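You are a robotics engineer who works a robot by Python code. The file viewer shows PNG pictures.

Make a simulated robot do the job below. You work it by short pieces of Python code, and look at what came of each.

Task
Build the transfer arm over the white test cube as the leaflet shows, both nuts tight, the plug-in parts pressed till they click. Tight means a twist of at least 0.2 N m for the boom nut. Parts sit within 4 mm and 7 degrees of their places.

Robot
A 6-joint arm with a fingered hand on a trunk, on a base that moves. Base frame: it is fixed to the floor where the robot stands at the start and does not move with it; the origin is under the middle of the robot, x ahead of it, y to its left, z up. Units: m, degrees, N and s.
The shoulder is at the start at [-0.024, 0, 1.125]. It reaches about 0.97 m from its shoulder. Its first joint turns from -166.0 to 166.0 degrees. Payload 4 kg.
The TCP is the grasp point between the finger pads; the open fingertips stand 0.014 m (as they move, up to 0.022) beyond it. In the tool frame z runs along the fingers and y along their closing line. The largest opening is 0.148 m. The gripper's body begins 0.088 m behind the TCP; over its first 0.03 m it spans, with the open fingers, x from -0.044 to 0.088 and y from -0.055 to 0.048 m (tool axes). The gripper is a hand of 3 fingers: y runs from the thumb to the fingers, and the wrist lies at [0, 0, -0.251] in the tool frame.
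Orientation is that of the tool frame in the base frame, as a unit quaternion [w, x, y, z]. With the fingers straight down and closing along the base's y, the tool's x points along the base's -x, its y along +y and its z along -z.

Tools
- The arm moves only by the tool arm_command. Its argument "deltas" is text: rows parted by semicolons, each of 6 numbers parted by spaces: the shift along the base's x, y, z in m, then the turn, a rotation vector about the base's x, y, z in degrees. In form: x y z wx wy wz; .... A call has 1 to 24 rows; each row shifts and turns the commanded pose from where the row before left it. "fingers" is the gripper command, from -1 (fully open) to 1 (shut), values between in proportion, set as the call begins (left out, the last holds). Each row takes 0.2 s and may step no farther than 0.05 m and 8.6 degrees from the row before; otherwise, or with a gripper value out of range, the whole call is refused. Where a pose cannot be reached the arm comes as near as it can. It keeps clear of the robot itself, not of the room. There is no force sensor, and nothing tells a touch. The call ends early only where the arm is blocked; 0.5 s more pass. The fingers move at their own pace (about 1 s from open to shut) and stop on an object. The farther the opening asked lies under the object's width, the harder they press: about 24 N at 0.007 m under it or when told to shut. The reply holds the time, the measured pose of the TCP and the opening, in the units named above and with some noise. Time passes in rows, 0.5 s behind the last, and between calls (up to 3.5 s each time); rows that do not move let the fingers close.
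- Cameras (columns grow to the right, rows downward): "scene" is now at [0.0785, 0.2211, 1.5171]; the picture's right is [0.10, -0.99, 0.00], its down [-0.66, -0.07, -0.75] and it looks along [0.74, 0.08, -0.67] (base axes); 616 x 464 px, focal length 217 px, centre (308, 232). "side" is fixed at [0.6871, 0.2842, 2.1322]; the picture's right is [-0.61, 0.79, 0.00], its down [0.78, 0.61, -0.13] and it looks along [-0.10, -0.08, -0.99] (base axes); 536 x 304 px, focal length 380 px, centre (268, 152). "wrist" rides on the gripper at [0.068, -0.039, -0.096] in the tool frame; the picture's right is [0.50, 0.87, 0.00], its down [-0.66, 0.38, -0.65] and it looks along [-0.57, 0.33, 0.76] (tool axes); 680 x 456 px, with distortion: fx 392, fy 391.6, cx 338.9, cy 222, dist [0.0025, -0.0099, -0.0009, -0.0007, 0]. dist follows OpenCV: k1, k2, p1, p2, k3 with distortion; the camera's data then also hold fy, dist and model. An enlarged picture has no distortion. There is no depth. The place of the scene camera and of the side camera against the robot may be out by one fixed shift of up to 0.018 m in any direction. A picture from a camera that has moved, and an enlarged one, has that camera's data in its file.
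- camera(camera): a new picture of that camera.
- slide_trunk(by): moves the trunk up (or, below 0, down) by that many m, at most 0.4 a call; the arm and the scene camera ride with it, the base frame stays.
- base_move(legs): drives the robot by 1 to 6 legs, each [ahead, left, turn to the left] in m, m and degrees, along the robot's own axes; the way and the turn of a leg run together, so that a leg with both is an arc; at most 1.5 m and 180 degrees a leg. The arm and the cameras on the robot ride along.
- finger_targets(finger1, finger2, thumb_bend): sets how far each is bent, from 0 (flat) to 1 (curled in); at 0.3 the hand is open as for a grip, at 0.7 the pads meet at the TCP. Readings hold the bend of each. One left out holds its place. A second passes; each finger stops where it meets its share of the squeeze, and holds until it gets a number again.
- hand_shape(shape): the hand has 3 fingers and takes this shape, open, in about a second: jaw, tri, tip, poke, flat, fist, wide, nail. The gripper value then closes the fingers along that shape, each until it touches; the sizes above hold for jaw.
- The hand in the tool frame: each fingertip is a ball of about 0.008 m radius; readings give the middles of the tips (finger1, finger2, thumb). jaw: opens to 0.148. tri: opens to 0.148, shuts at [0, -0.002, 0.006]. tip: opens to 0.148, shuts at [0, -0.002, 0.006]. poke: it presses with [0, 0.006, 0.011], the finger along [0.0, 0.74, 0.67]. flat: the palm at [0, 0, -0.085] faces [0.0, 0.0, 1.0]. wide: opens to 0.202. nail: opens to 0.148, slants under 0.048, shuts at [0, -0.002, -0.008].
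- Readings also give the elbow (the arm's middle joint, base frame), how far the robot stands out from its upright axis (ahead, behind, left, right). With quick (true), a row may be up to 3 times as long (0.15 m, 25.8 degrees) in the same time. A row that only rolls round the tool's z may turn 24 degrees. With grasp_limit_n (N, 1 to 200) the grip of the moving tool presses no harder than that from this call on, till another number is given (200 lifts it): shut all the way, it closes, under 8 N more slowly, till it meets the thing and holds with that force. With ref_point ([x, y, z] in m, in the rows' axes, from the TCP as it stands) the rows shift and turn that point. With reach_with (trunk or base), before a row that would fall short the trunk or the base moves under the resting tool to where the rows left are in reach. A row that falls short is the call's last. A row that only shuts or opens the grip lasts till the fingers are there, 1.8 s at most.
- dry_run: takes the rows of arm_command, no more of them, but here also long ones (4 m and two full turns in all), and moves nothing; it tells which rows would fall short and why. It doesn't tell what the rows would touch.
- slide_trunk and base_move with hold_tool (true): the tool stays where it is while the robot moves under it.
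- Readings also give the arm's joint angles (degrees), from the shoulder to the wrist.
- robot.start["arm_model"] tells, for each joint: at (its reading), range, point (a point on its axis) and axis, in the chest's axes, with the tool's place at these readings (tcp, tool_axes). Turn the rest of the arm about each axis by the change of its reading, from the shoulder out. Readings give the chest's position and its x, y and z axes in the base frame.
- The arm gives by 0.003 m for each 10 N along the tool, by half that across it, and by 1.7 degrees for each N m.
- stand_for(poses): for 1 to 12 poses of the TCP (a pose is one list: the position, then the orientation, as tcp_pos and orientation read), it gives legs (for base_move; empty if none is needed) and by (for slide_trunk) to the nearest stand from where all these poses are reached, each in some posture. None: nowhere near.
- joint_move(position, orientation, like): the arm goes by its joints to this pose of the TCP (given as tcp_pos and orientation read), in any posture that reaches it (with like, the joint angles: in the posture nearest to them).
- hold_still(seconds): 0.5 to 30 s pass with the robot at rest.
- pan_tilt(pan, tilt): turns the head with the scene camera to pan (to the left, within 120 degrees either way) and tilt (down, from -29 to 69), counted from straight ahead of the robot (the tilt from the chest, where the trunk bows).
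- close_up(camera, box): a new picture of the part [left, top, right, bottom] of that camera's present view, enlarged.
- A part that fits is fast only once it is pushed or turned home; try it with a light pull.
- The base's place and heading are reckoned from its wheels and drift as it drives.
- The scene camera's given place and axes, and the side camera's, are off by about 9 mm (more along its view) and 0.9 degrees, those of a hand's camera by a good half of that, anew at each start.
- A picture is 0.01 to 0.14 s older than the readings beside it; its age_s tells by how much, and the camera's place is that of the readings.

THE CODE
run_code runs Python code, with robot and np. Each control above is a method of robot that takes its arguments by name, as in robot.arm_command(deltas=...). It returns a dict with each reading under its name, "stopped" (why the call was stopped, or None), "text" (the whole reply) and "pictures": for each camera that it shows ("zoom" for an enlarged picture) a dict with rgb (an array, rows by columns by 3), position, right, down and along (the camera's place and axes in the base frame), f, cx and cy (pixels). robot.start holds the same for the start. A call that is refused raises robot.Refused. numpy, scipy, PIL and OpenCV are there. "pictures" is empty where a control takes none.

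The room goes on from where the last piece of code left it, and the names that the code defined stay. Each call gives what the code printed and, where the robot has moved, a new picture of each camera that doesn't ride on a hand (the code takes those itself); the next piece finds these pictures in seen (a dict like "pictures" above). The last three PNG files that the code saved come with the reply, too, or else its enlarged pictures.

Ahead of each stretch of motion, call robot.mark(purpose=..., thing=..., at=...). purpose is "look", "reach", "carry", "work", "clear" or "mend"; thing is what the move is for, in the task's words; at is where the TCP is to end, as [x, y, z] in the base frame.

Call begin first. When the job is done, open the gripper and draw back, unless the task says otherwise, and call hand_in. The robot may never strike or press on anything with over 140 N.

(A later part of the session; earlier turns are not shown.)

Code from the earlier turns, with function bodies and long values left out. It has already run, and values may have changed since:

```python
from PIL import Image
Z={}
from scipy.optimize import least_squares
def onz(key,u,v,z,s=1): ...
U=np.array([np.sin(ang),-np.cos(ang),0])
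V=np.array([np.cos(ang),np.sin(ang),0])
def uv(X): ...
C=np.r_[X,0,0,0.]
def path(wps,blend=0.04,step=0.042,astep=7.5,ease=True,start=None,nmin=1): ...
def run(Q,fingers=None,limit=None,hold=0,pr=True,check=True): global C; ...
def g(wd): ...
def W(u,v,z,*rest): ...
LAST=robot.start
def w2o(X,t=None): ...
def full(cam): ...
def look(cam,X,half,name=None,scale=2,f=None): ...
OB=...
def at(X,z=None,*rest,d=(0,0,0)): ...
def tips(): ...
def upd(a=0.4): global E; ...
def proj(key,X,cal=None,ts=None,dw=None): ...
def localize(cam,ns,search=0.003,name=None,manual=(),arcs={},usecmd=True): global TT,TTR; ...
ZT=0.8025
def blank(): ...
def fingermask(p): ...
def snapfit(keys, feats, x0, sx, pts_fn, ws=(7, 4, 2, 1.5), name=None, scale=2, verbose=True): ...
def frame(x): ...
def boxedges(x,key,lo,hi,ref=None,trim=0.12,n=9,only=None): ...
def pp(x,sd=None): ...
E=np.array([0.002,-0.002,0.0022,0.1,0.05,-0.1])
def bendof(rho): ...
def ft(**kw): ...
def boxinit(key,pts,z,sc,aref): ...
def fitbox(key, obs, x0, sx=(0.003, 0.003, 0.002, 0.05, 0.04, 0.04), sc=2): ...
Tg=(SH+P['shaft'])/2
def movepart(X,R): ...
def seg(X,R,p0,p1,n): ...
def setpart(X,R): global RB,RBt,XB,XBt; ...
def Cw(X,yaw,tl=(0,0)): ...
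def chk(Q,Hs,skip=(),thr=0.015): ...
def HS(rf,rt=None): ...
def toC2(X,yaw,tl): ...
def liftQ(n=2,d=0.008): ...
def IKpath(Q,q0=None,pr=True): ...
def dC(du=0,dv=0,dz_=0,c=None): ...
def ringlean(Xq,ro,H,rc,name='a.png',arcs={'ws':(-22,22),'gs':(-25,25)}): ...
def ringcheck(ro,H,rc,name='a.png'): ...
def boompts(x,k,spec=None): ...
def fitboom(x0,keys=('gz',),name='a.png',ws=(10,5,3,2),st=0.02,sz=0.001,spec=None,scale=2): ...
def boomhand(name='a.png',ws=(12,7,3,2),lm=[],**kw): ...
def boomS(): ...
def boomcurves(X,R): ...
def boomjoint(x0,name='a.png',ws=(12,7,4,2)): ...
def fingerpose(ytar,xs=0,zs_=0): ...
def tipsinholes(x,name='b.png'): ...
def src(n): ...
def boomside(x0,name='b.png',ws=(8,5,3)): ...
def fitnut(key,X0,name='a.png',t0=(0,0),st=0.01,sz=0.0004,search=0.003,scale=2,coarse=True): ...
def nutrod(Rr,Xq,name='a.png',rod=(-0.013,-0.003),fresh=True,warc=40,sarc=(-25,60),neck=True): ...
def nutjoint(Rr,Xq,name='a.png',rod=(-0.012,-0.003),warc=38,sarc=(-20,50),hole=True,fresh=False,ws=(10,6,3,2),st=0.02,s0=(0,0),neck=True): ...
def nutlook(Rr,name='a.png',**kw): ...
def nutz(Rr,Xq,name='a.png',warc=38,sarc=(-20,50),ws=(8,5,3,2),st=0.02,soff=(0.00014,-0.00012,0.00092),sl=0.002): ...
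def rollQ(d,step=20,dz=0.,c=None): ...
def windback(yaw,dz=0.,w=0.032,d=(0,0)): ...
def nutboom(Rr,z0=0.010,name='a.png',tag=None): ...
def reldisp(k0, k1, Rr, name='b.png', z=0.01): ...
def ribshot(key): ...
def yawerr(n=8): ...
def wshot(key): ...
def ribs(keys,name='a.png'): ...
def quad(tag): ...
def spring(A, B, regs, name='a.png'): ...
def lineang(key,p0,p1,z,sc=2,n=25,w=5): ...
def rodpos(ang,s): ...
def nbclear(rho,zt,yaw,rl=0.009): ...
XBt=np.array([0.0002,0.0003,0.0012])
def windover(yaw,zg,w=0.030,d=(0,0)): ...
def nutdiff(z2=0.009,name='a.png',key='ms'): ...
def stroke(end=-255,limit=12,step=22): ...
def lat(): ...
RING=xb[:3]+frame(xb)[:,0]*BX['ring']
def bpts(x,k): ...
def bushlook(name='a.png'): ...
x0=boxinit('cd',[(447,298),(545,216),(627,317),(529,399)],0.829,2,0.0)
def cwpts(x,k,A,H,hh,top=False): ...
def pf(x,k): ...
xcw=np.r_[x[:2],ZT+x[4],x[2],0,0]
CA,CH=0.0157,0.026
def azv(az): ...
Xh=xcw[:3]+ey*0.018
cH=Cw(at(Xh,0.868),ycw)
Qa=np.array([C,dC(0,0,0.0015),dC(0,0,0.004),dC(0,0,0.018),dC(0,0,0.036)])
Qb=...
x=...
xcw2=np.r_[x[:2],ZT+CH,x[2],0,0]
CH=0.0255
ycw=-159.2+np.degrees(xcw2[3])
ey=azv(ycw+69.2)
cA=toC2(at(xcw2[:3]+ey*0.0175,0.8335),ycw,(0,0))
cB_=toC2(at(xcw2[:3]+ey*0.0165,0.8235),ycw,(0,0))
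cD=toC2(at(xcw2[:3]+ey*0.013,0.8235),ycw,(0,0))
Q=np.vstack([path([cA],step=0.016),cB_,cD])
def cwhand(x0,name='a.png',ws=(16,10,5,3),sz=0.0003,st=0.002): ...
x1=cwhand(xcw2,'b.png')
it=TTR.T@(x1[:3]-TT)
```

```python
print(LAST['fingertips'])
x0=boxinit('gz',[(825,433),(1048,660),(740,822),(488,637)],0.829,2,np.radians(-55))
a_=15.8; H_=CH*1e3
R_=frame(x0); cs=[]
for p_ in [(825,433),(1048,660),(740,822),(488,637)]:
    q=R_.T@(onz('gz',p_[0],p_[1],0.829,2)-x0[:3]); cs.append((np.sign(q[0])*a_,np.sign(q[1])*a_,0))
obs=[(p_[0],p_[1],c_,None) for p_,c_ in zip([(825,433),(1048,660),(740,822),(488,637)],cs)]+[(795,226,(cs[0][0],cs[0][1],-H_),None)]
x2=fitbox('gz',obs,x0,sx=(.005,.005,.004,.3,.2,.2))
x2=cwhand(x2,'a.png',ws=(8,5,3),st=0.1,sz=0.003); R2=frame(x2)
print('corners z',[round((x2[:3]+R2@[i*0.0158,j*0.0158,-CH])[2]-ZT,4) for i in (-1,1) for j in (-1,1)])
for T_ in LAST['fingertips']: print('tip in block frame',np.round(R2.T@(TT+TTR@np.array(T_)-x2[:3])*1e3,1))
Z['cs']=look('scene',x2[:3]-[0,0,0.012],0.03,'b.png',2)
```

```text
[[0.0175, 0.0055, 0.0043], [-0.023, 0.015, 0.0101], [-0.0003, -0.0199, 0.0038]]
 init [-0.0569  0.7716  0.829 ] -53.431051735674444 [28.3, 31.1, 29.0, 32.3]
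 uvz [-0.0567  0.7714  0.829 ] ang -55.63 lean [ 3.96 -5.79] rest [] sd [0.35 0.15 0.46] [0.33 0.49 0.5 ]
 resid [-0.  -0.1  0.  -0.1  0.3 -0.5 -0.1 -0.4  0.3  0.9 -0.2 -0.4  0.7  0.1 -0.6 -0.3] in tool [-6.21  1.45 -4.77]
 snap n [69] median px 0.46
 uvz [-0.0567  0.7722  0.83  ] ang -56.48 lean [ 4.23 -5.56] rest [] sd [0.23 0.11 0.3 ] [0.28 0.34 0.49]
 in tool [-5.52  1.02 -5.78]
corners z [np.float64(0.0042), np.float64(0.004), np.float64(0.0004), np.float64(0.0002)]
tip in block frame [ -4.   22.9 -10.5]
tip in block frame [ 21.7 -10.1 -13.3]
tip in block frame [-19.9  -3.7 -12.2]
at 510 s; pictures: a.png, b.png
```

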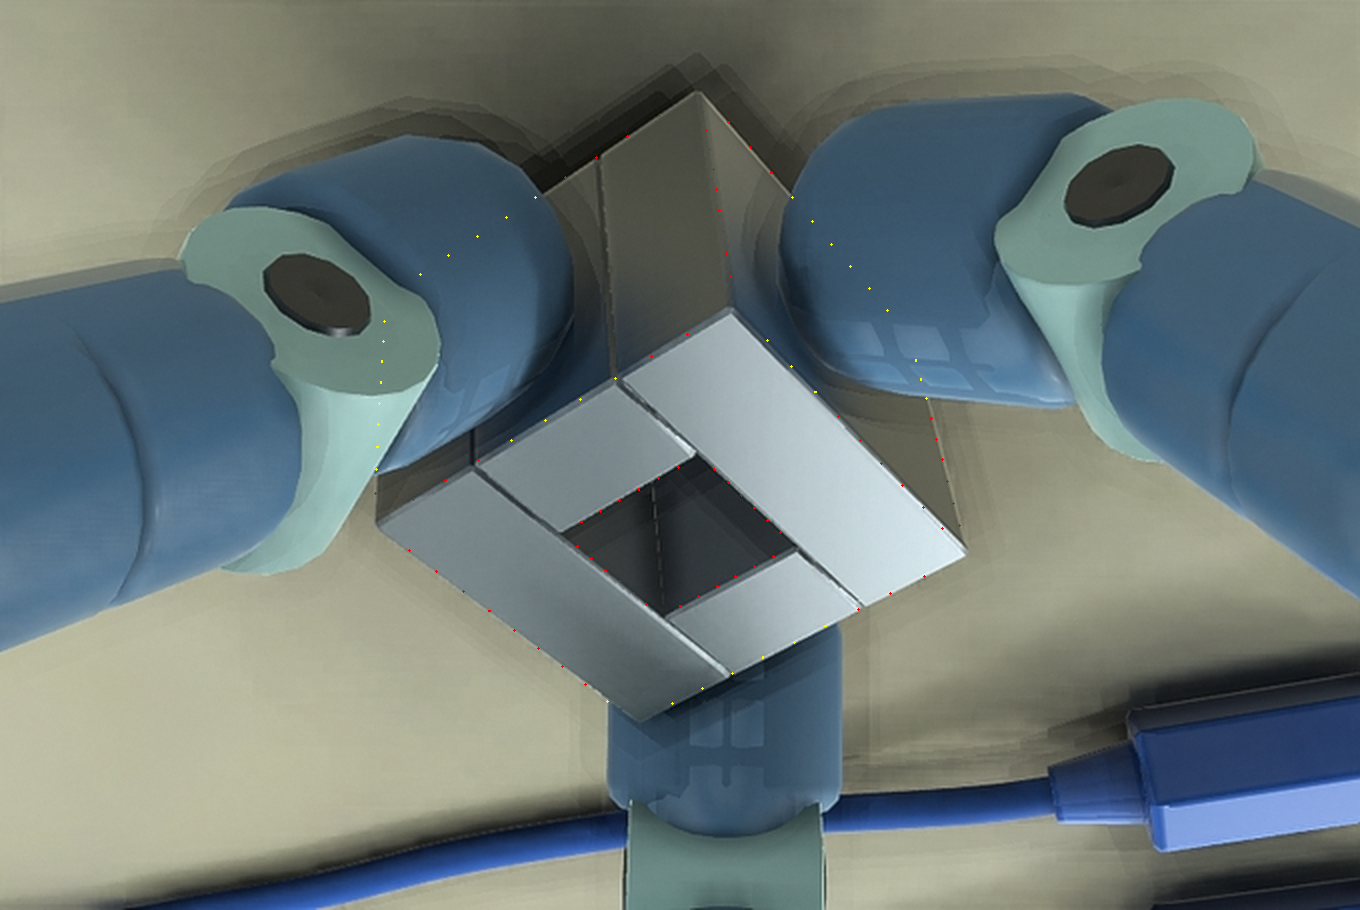

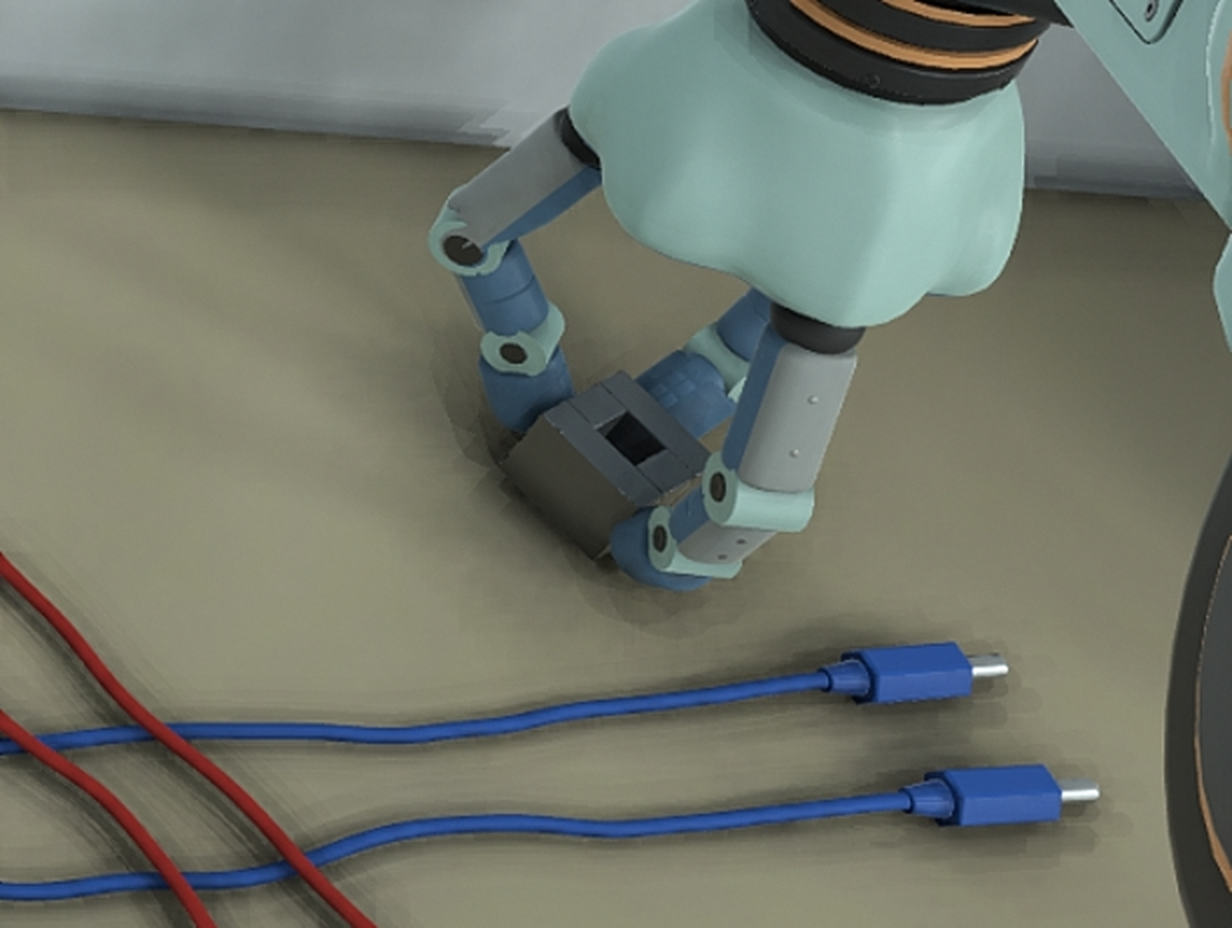

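```python
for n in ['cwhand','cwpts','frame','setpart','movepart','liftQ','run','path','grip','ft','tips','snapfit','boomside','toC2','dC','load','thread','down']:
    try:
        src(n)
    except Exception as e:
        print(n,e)
full('wrist')
```

```text
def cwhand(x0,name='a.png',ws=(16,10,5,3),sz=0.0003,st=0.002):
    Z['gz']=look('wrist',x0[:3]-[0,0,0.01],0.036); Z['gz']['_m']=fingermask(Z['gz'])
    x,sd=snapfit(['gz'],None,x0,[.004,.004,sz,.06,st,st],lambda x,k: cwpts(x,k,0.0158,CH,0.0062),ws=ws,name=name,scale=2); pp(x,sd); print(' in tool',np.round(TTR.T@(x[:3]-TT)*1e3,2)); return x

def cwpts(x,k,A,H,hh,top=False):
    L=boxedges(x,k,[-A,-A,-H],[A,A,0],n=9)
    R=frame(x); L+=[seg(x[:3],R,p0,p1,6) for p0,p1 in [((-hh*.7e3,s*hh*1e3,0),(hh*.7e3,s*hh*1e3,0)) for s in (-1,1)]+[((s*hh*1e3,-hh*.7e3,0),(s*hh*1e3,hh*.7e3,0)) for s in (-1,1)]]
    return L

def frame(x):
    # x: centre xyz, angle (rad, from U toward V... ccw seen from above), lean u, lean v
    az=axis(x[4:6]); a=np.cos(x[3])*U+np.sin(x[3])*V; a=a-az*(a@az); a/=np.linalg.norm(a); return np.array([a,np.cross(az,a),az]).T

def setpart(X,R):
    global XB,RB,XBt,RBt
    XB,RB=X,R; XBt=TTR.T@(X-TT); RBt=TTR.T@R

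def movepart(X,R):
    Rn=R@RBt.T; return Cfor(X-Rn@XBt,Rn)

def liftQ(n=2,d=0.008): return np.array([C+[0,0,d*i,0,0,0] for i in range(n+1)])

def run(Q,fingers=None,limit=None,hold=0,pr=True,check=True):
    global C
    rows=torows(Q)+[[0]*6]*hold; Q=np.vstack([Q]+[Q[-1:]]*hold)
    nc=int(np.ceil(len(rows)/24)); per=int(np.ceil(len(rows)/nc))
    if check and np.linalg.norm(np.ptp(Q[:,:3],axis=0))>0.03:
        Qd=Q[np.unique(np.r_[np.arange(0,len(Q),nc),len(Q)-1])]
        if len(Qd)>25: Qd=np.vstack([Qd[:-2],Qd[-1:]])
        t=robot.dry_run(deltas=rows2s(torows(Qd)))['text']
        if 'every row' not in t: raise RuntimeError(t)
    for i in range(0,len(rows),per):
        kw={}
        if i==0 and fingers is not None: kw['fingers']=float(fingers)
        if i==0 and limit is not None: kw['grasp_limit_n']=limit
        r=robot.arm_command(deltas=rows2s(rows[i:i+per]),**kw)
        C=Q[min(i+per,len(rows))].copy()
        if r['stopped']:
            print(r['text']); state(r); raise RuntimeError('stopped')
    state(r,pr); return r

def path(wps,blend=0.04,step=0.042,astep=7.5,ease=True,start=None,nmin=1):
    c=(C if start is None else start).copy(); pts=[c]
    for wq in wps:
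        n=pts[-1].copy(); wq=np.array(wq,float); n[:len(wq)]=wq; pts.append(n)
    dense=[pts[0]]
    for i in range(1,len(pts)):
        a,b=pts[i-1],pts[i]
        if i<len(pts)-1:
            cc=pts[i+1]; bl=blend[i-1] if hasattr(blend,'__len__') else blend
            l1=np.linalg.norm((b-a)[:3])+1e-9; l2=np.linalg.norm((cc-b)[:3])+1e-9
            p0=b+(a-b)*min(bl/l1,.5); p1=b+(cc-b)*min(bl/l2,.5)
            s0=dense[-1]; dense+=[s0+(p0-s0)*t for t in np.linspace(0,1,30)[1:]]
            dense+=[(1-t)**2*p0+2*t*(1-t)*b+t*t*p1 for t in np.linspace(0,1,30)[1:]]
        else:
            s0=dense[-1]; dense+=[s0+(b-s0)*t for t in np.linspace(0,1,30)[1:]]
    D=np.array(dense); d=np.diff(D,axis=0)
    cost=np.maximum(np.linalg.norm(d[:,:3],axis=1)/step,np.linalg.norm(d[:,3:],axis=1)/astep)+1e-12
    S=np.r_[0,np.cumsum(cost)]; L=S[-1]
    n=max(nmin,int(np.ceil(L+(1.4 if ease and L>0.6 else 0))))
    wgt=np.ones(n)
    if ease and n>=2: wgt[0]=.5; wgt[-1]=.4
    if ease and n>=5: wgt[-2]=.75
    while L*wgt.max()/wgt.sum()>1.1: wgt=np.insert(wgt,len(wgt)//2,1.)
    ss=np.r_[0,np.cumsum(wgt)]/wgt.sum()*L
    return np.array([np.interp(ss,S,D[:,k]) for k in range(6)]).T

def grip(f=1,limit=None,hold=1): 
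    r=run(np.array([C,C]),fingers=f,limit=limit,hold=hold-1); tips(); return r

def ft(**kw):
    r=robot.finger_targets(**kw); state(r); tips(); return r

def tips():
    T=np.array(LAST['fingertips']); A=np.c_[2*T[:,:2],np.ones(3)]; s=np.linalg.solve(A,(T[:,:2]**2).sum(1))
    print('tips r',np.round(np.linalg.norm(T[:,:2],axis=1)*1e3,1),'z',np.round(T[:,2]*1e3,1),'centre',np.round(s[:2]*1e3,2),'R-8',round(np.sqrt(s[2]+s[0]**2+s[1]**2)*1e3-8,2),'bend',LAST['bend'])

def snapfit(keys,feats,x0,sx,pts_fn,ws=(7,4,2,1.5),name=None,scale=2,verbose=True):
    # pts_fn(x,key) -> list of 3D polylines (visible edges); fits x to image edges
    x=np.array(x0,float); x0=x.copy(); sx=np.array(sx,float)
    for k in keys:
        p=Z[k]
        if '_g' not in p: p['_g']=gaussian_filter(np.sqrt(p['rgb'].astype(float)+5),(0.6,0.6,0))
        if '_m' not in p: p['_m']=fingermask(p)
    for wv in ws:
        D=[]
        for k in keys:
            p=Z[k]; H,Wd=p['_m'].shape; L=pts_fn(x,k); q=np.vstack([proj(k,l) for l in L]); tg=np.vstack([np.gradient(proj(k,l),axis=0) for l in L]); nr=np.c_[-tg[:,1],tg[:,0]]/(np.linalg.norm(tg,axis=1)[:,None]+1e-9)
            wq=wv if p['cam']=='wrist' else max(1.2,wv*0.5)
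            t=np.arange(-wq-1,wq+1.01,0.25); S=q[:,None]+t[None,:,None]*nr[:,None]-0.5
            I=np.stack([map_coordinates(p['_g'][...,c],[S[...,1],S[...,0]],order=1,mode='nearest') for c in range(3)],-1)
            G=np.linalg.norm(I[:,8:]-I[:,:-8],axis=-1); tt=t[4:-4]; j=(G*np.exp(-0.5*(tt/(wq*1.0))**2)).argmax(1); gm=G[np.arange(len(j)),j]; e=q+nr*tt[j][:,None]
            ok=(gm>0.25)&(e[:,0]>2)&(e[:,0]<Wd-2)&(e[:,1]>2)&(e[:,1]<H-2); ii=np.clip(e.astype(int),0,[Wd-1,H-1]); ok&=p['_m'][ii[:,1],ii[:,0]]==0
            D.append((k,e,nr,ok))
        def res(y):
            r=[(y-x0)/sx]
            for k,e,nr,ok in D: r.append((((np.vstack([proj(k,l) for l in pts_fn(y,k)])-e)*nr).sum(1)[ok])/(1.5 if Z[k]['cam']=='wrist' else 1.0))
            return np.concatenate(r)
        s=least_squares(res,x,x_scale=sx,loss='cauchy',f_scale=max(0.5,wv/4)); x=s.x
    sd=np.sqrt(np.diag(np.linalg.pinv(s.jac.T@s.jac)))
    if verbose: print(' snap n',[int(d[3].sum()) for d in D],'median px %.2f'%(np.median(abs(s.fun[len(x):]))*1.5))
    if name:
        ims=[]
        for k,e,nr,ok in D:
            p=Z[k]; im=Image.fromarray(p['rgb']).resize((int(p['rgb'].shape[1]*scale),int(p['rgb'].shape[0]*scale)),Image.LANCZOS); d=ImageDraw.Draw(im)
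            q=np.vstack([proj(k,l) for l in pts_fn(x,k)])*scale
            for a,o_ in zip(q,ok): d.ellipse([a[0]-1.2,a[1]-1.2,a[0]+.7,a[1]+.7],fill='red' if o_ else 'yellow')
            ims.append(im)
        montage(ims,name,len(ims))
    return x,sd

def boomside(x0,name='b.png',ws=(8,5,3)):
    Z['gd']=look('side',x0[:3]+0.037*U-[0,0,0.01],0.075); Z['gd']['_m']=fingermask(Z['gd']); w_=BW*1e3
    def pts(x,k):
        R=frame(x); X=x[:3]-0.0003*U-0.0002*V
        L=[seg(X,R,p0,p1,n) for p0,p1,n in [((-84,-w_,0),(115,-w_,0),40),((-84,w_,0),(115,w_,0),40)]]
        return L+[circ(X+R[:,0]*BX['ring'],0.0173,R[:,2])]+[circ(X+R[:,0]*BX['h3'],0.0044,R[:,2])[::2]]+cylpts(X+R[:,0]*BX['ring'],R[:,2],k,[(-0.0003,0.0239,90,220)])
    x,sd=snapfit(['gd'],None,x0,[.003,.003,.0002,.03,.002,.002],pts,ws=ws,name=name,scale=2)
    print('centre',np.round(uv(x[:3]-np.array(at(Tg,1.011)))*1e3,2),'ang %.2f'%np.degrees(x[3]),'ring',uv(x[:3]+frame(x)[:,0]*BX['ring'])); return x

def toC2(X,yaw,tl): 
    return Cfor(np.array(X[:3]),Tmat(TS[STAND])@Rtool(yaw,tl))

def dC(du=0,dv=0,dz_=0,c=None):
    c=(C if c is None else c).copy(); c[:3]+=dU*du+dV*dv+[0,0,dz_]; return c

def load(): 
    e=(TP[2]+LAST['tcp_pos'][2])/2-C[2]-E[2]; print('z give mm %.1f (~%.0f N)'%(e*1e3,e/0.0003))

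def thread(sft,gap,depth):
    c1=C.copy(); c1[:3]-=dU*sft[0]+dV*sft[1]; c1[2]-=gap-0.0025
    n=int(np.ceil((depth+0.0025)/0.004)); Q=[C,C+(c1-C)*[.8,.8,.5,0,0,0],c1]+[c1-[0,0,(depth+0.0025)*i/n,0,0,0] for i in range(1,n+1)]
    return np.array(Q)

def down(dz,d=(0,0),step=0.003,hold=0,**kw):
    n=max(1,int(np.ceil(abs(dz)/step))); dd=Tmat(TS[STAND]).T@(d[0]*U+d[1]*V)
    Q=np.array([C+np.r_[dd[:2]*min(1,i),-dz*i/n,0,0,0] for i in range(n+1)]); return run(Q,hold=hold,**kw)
at 510 s; pictures: none, as the robot has not moved
```

```python
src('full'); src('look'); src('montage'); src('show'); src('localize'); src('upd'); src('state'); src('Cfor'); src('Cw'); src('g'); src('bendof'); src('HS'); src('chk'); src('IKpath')
r=robot.camera(camera='wrist'); Image.fromarray(r['pictures']['wrist']['rgb']).resize((1360,912),Image.LANCZOS).save('a.png')
r2=robot.camera(camera='scene'); Image.fromarray(r2['pictures']['scene']['rgb']).resize((1232,928),Image.LANCZOS).save('b.png')
r3=robot.camera(camera='side'); Image.fromarray(r3['pictures']['side']['rgb']).resize((1072,608),Image.LANCZOS).save('c.png')
print(r['text'])
```

```text
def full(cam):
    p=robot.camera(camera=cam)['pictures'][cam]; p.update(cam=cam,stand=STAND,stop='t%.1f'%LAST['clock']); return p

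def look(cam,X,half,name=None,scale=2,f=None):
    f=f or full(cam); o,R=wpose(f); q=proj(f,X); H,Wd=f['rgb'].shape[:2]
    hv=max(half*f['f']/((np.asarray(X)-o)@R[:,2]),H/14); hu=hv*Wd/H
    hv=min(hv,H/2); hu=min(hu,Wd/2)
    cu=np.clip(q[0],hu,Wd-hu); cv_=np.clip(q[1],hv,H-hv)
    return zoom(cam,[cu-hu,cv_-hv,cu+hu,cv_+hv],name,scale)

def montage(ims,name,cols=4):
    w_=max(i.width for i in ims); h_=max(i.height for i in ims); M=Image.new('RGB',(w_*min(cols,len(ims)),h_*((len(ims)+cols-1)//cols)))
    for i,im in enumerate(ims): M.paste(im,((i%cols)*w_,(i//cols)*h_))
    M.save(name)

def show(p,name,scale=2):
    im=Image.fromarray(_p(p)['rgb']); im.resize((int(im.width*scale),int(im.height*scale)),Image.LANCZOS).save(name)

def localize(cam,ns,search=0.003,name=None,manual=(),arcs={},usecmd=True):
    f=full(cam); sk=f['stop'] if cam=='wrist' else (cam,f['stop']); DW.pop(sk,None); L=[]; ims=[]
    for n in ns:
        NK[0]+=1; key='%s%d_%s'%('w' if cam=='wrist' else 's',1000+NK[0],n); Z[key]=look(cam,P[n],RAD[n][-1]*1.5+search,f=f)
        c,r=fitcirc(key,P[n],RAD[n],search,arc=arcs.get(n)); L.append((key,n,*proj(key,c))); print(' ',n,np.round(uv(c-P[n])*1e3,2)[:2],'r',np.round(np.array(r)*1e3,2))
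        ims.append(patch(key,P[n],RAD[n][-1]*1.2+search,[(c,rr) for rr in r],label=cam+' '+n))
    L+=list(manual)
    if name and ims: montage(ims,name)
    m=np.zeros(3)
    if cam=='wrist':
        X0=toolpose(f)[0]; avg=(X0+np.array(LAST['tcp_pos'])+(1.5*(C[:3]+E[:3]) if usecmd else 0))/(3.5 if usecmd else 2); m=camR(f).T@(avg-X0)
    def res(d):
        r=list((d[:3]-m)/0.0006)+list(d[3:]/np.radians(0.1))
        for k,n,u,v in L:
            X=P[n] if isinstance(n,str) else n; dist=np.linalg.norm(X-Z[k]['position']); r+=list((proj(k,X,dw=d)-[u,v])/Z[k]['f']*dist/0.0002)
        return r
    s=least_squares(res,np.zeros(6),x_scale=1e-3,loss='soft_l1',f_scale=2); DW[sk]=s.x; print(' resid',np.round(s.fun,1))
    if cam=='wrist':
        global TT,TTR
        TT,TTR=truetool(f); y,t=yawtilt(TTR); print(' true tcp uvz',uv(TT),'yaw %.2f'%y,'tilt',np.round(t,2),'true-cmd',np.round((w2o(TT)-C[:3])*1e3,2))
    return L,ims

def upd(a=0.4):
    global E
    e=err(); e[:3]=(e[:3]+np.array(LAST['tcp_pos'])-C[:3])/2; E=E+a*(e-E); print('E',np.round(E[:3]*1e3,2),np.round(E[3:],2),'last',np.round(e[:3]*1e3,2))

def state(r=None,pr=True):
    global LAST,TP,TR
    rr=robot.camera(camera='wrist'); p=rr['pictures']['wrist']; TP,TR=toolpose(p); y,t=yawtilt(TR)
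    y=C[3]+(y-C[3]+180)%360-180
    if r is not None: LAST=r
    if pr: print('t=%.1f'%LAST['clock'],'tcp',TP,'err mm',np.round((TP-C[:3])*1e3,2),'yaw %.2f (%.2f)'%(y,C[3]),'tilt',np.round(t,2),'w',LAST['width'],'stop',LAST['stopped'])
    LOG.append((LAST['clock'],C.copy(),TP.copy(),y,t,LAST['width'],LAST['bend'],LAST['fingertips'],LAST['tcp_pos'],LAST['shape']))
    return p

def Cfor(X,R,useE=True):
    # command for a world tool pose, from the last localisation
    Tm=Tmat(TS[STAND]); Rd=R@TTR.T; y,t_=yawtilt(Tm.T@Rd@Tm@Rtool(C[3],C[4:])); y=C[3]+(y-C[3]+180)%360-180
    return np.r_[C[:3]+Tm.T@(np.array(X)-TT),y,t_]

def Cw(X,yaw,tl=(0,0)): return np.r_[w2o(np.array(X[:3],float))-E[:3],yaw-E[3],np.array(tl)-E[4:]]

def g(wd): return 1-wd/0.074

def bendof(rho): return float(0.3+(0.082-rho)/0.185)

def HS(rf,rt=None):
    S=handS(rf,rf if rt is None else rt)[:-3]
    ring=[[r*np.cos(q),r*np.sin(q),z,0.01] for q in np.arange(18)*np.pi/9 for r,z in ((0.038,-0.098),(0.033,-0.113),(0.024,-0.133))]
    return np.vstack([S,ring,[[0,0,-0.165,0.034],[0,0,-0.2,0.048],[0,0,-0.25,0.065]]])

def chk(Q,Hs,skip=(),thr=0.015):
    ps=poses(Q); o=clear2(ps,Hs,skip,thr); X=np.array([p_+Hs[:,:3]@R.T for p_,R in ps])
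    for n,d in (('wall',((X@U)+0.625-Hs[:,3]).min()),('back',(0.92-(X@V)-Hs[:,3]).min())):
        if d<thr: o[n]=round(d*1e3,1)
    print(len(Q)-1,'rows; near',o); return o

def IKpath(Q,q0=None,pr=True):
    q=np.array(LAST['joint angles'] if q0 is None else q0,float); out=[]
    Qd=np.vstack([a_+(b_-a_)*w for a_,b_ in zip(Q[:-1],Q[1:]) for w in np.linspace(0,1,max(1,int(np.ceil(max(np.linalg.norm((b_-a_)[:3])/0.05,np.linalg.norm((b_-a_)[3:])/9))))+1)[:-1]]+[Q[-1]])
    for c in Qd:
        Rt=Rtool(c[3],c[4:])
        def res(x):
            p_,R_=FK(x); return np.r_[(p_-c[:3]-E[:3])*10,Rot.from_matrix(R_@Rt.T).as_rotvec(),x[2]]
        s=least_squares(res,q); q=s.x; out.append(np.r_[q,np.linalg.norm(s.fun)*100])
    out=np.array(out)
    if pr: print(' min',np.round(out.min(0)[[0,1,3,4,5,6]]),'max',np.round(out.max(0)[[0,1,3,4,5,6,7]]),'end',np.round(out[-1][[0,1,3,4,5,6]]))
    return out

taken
at 510 s; pictures: a.png, b.png, c.png
```

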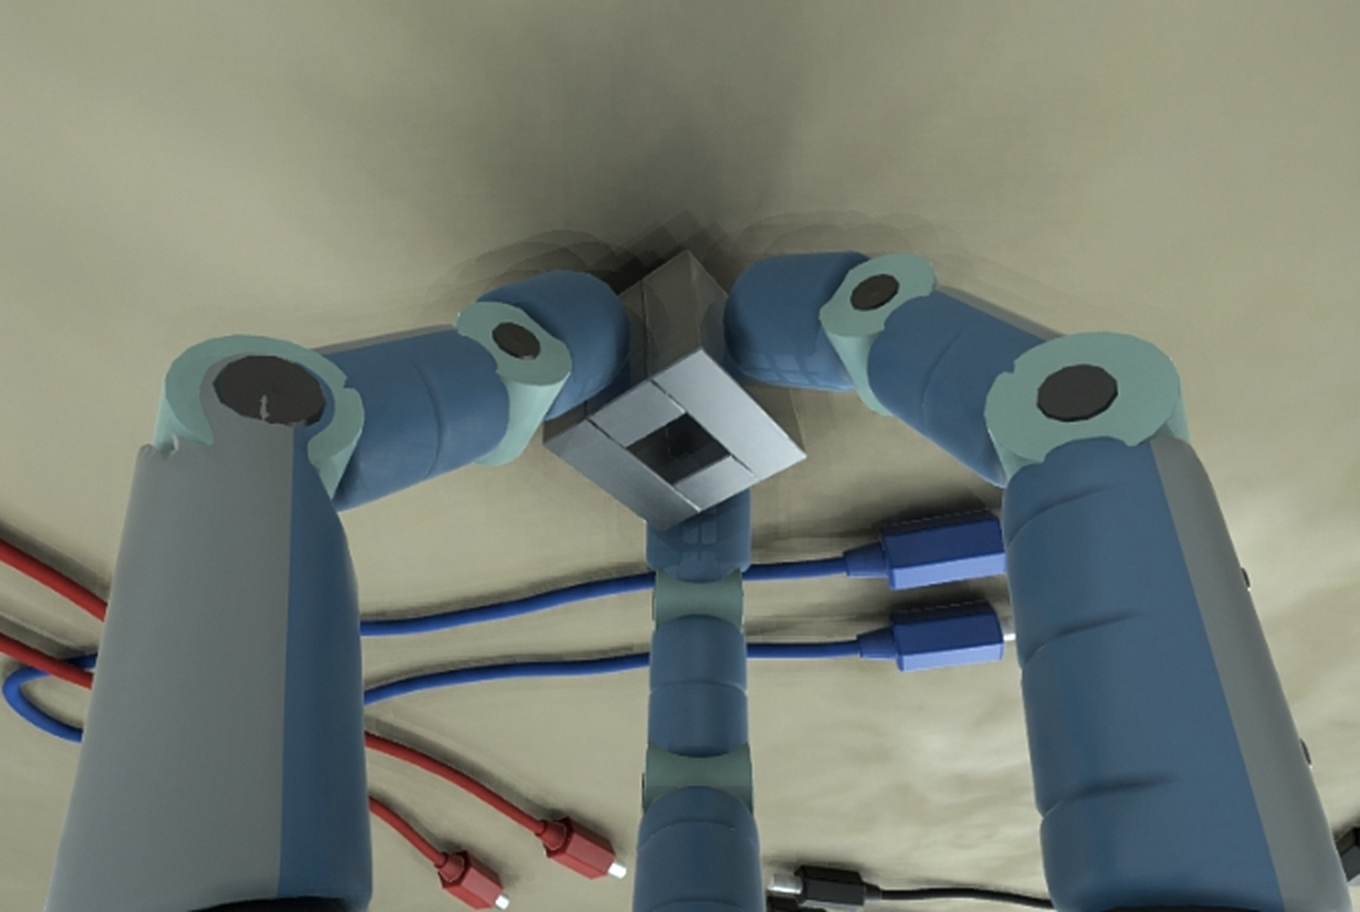

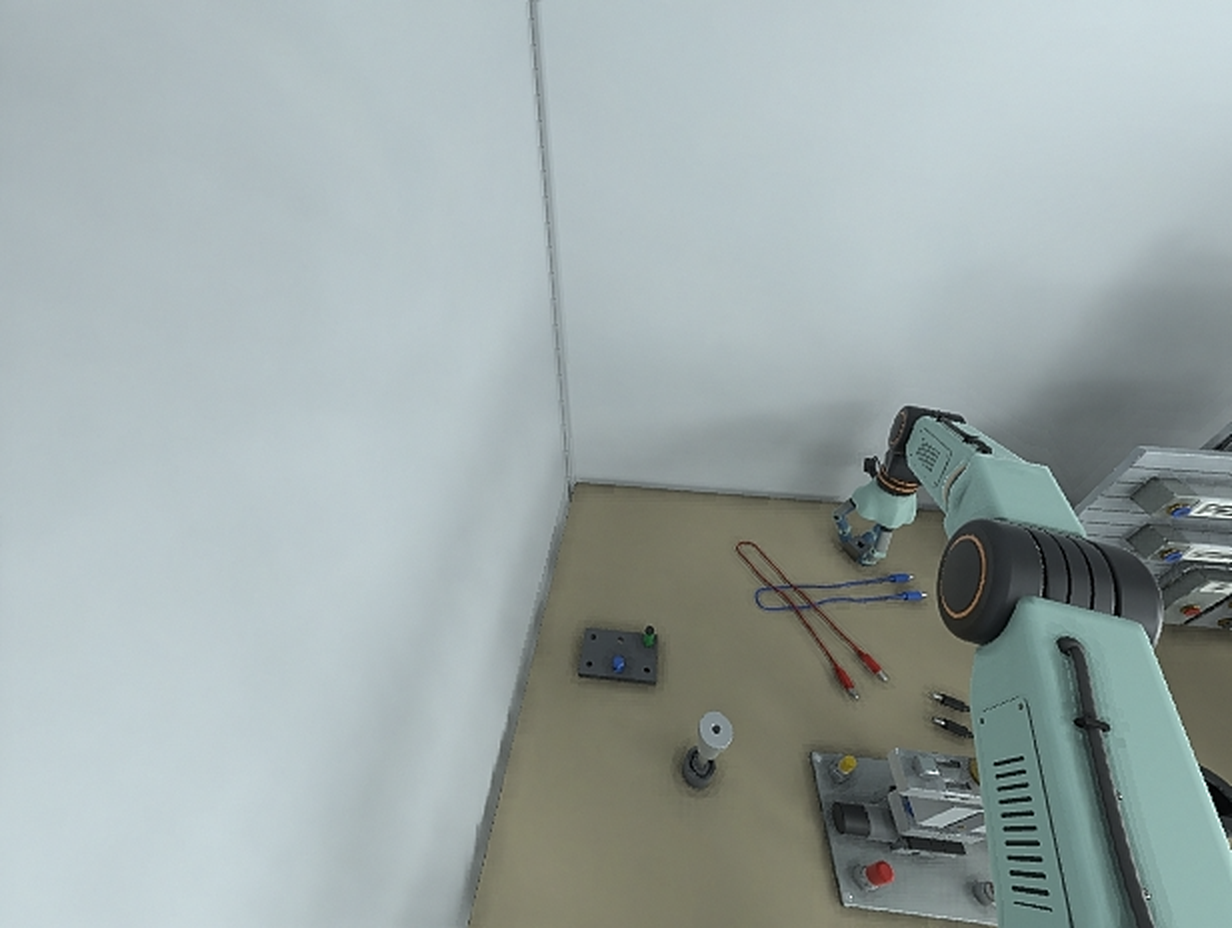

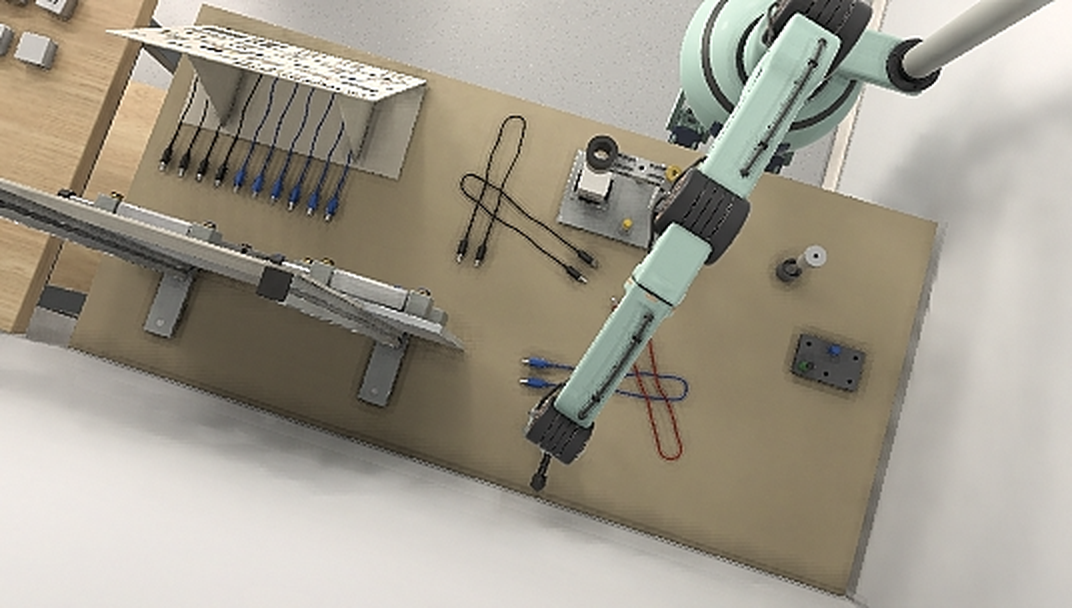

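```python
setpart(x2[:3],frame(x2))
PEG=np.array(at(Tg,1.011))+U*(-0.0705)
print(uv(PEG))
def Rang(a): return frame(np.r_[0,0,0,np.radians(a),0,0])
print(OB.keys()); print(OB['nutL'])
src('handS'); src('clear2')
for a_ in (0,90,-90,180):
    c=movepart(PEG+[0,0,CH],Rang(a_)); print(a_,np.round(c,3))
    for rf,rt in ((0.024,0.024),(0.03,0.03)):
        chk(np.array([c,c+[0,0,0.03,0,0,0]]),HS(rf,rt),skip=('cw',),thr=0.02)
tips(); print(LAST['fingertips'])
blank()
```

```text
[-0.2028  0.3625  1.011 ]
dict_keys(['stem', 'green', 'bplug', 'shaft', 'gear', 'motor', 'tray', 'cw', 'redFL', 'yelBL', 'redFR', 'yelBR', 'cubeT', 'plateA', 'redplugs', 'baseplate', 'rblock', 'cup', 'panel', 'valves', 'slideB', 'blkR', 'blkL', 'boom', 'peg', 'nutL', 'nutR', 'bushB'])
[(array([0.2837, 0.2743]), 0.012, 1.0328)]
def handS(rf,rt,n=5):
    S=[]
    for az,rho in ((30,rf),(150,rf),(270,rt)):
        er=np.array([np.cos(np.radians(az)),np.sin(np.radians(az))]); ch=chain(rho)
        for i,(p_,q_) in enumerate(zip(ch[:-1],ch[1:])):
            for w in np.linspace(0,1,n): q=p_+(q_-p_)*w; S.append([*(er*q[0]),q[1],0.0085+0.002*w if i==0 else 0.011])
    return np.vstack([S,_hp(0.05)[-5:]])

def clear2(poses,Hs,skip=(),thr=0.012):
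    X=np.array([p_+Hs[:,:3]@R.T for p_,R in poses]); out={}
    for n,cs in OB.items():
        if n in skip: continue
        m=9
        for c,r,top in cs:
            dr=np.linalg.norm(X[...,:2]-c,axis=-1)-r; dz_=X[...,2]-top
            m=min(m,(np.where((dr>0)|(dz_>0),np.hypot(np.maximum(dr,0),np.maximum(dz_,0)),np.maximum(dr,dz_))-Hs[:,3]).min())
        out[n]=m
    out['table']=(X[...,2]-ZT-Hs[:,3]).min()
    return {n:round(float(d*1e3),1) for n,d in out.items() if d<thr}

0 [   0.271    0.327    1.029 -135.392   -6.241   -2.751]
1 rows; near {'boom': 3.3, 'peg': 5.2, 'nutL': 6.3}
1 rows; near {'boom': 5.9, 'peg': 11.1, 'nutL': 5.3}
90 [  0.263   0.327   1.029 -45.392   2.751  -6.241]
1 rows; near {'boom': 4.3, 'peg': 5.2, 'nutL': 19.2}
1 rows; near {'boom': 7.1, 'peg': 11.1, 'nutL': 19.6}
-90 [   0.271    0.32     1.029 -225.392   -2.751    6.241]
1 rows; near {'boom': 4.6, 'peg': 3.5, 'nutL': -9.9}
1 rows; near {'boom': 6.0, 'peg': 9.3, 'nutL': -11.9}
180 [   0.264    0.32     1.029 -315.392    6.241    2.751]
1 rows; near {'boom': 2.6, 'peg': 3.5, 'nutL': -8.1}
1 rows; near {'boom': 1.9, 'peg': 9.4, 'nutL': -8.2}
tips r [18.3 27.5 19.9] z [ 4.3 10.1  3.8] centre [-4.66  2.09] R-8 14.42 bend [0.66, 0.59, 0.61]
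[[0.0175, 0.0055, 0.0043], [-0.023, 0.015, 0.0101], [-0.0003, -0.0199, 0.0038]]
at 510 s; pictures: n.png
```

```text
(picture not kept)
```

```python
robot.mark(purpose='carry',thing='counterweight',at=[float(v) for v in PEG+[0,0,0.02]])
x2i=x2.copy()
run(liftQ(3,0.008))
tips()
localize('wrist',[])
Xn=TT+TTR@XBt; x3=x2.copy(); x3[:3]=Xn
x3=cwhand(x3,'a.png')
```

```text
t=511.2 tcp [0.7093 0.327  0.8497] err mm [ 1.43 -3.13  2.89] yaw -191.90 (-191.89) tilt [-0.14  0.08] w 0.0138 stop None
tips r [15.5 30.4 19.5] z [3.8 8.6 2.2] centre [-7.66  1.91] R-8 14.74 bend [0.66, 0.57, 0.61]
 resid [ 0. -0.  0.  0.  0.  0.]
 true tcp uvz [-0.055   0.7778  0.8482] yaw 168.38 tilt [-0.14  0.08] true-cmd [ 1.45 -2.96  1.4 ]
 snap n [64] median px 0.91
 uvz [-0.0571  0.7722  0.8564] ang -61.43 lean [ 4.23 -5.63] rest [] sd [0.46 0.19 0.51] [0.43 0.11 0.28]
 in tool [-5.82  1.25 -8.19]
at 511 s; pictures: scene, side, a.png
```

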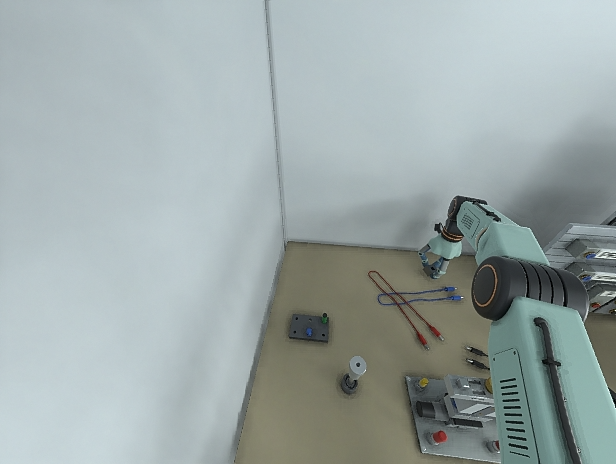

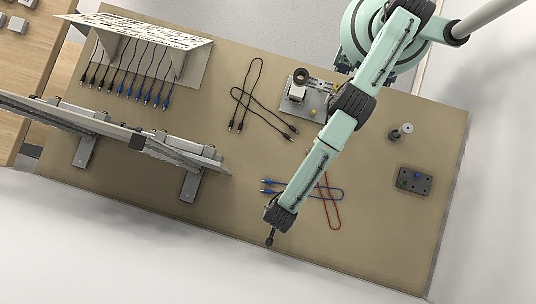

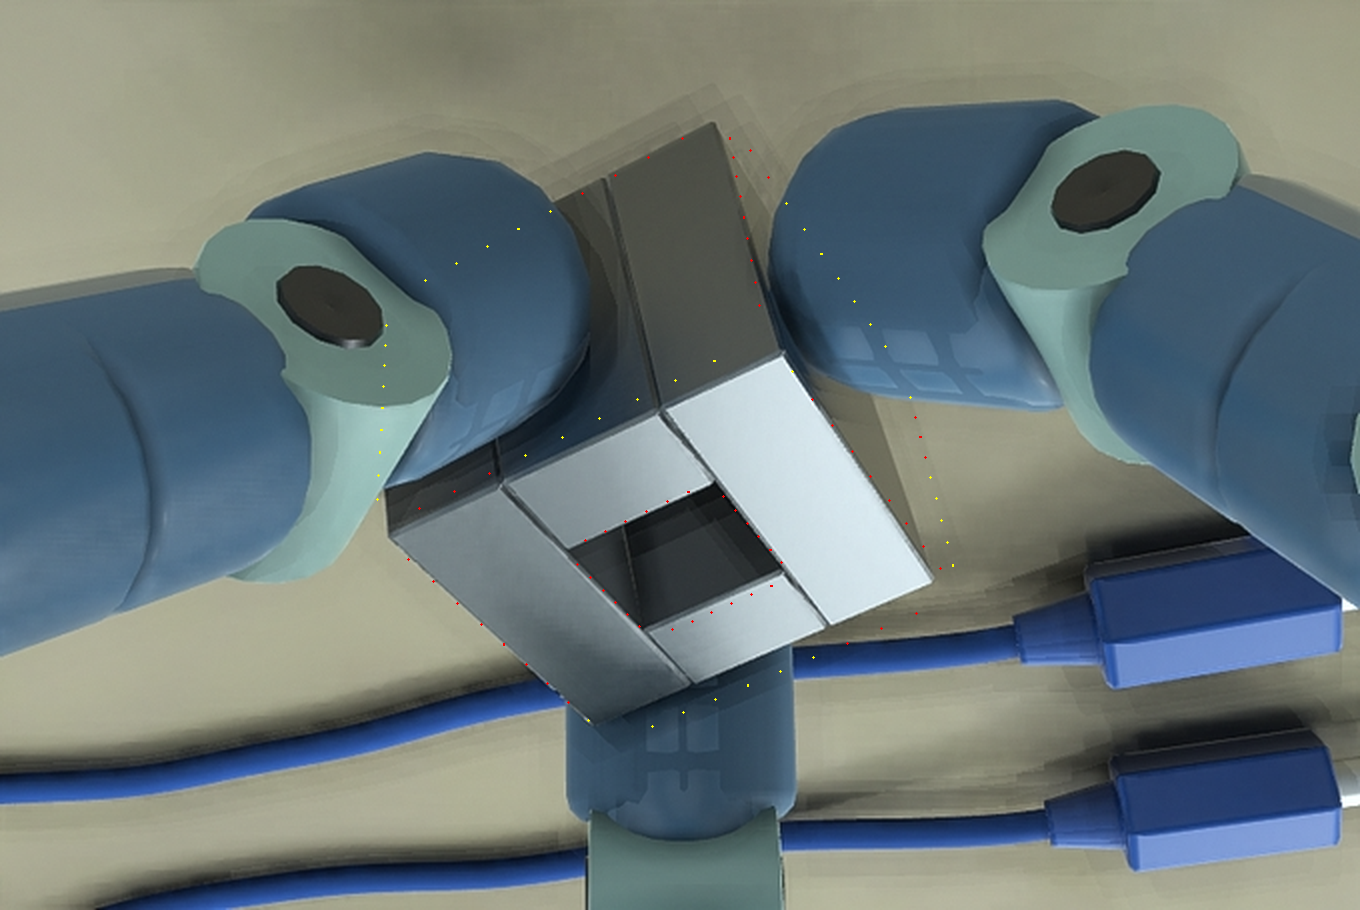

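```python
def cwcorn(key,x0,pts):
    def res(x):
        R=frame(x); return np.concatenate([proj(key,x[:3]+R@np.array(p_)*1e-3)-np.array(q_)/2 for p_,q_ in pts])
    s=least_squares(res,x0,x_scale=[.001,.001,.001,.02,.02,.02]); print(np.round(s.fun,1)); return s.x
R_=frame(x3)
for sx_ in (-1,1):
    for sy_ in (-1,1): print(sx_,sy_,np.round(proj('gz',x3[:3]+R_@np.array([sx_*.0158,sy_*.0158,0]))*2))
def near(q_,A_,z_=0):
    c_=[(sx_*A_,sy_*A_,z_) for sx_ in (-1,1) for sy_ in (-1,1)]
    return min(c_,key=lambda p_:np.linalg.norm(proj('gz',x3[:3]+R_@np.array(p_)*1e-3)*2-q_))
pts_=[(near(q_,15.8),q_) for q_ in [(782,354),(934,578),(593,725),(388,535)]]+[(near(q_,6.2),q_) for q_ in [(713,483),(783,570),(645,630),(569,547)]]
pts_.append((pts_[0][0][:2]+(-25.5,),(714,121)))
x4=cwcorn('gz',x3,pts_); pp(x4,np.zeros(6))
x4=cwhand(x4,'a.png',ws=(5,3),sz=0.003,st=0.05)
T_=np.array(LAST['fingertips']); print(np.round((TT+T_@TTR.T-x4[:3])@frame(x4)*1e3,1))
```

```text
-1 -1 [376. 530.]
-1 1 [765. 336.]
1 -1 [614. 743.]
1 1 [961. 595.]
[-0.2 -1.2  0.   1.3  0.8 -0.6  0.3  0.3  1.1  0.4 -0.7 -1.  -1.2 -0.9 -0.4  1.7  0.2 -0. ]
 uvz [-0.0575  0.7691  0.8525] ang -64.96 lean [ 9.17 -9.61] rest [] sd [0. 0. 0.] [0. 0. 0.]
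 snap n [74] median px 0.54
 uvz [-0.0574  0.7695  0.8531] ang -65.26 lean [ 9.57 -9.85] rest [] sd [0.21 0.11 0.26] [0.26 0.35 0.38]
 in tool [-8.27  2.45 -4.87]
[[ -9.6  20.9  -9.4]
 [ 22.1  -9.1  -9.6]
 [-20.7  -4.4 -12.4]]
at 511 s; pictures: a.png
```

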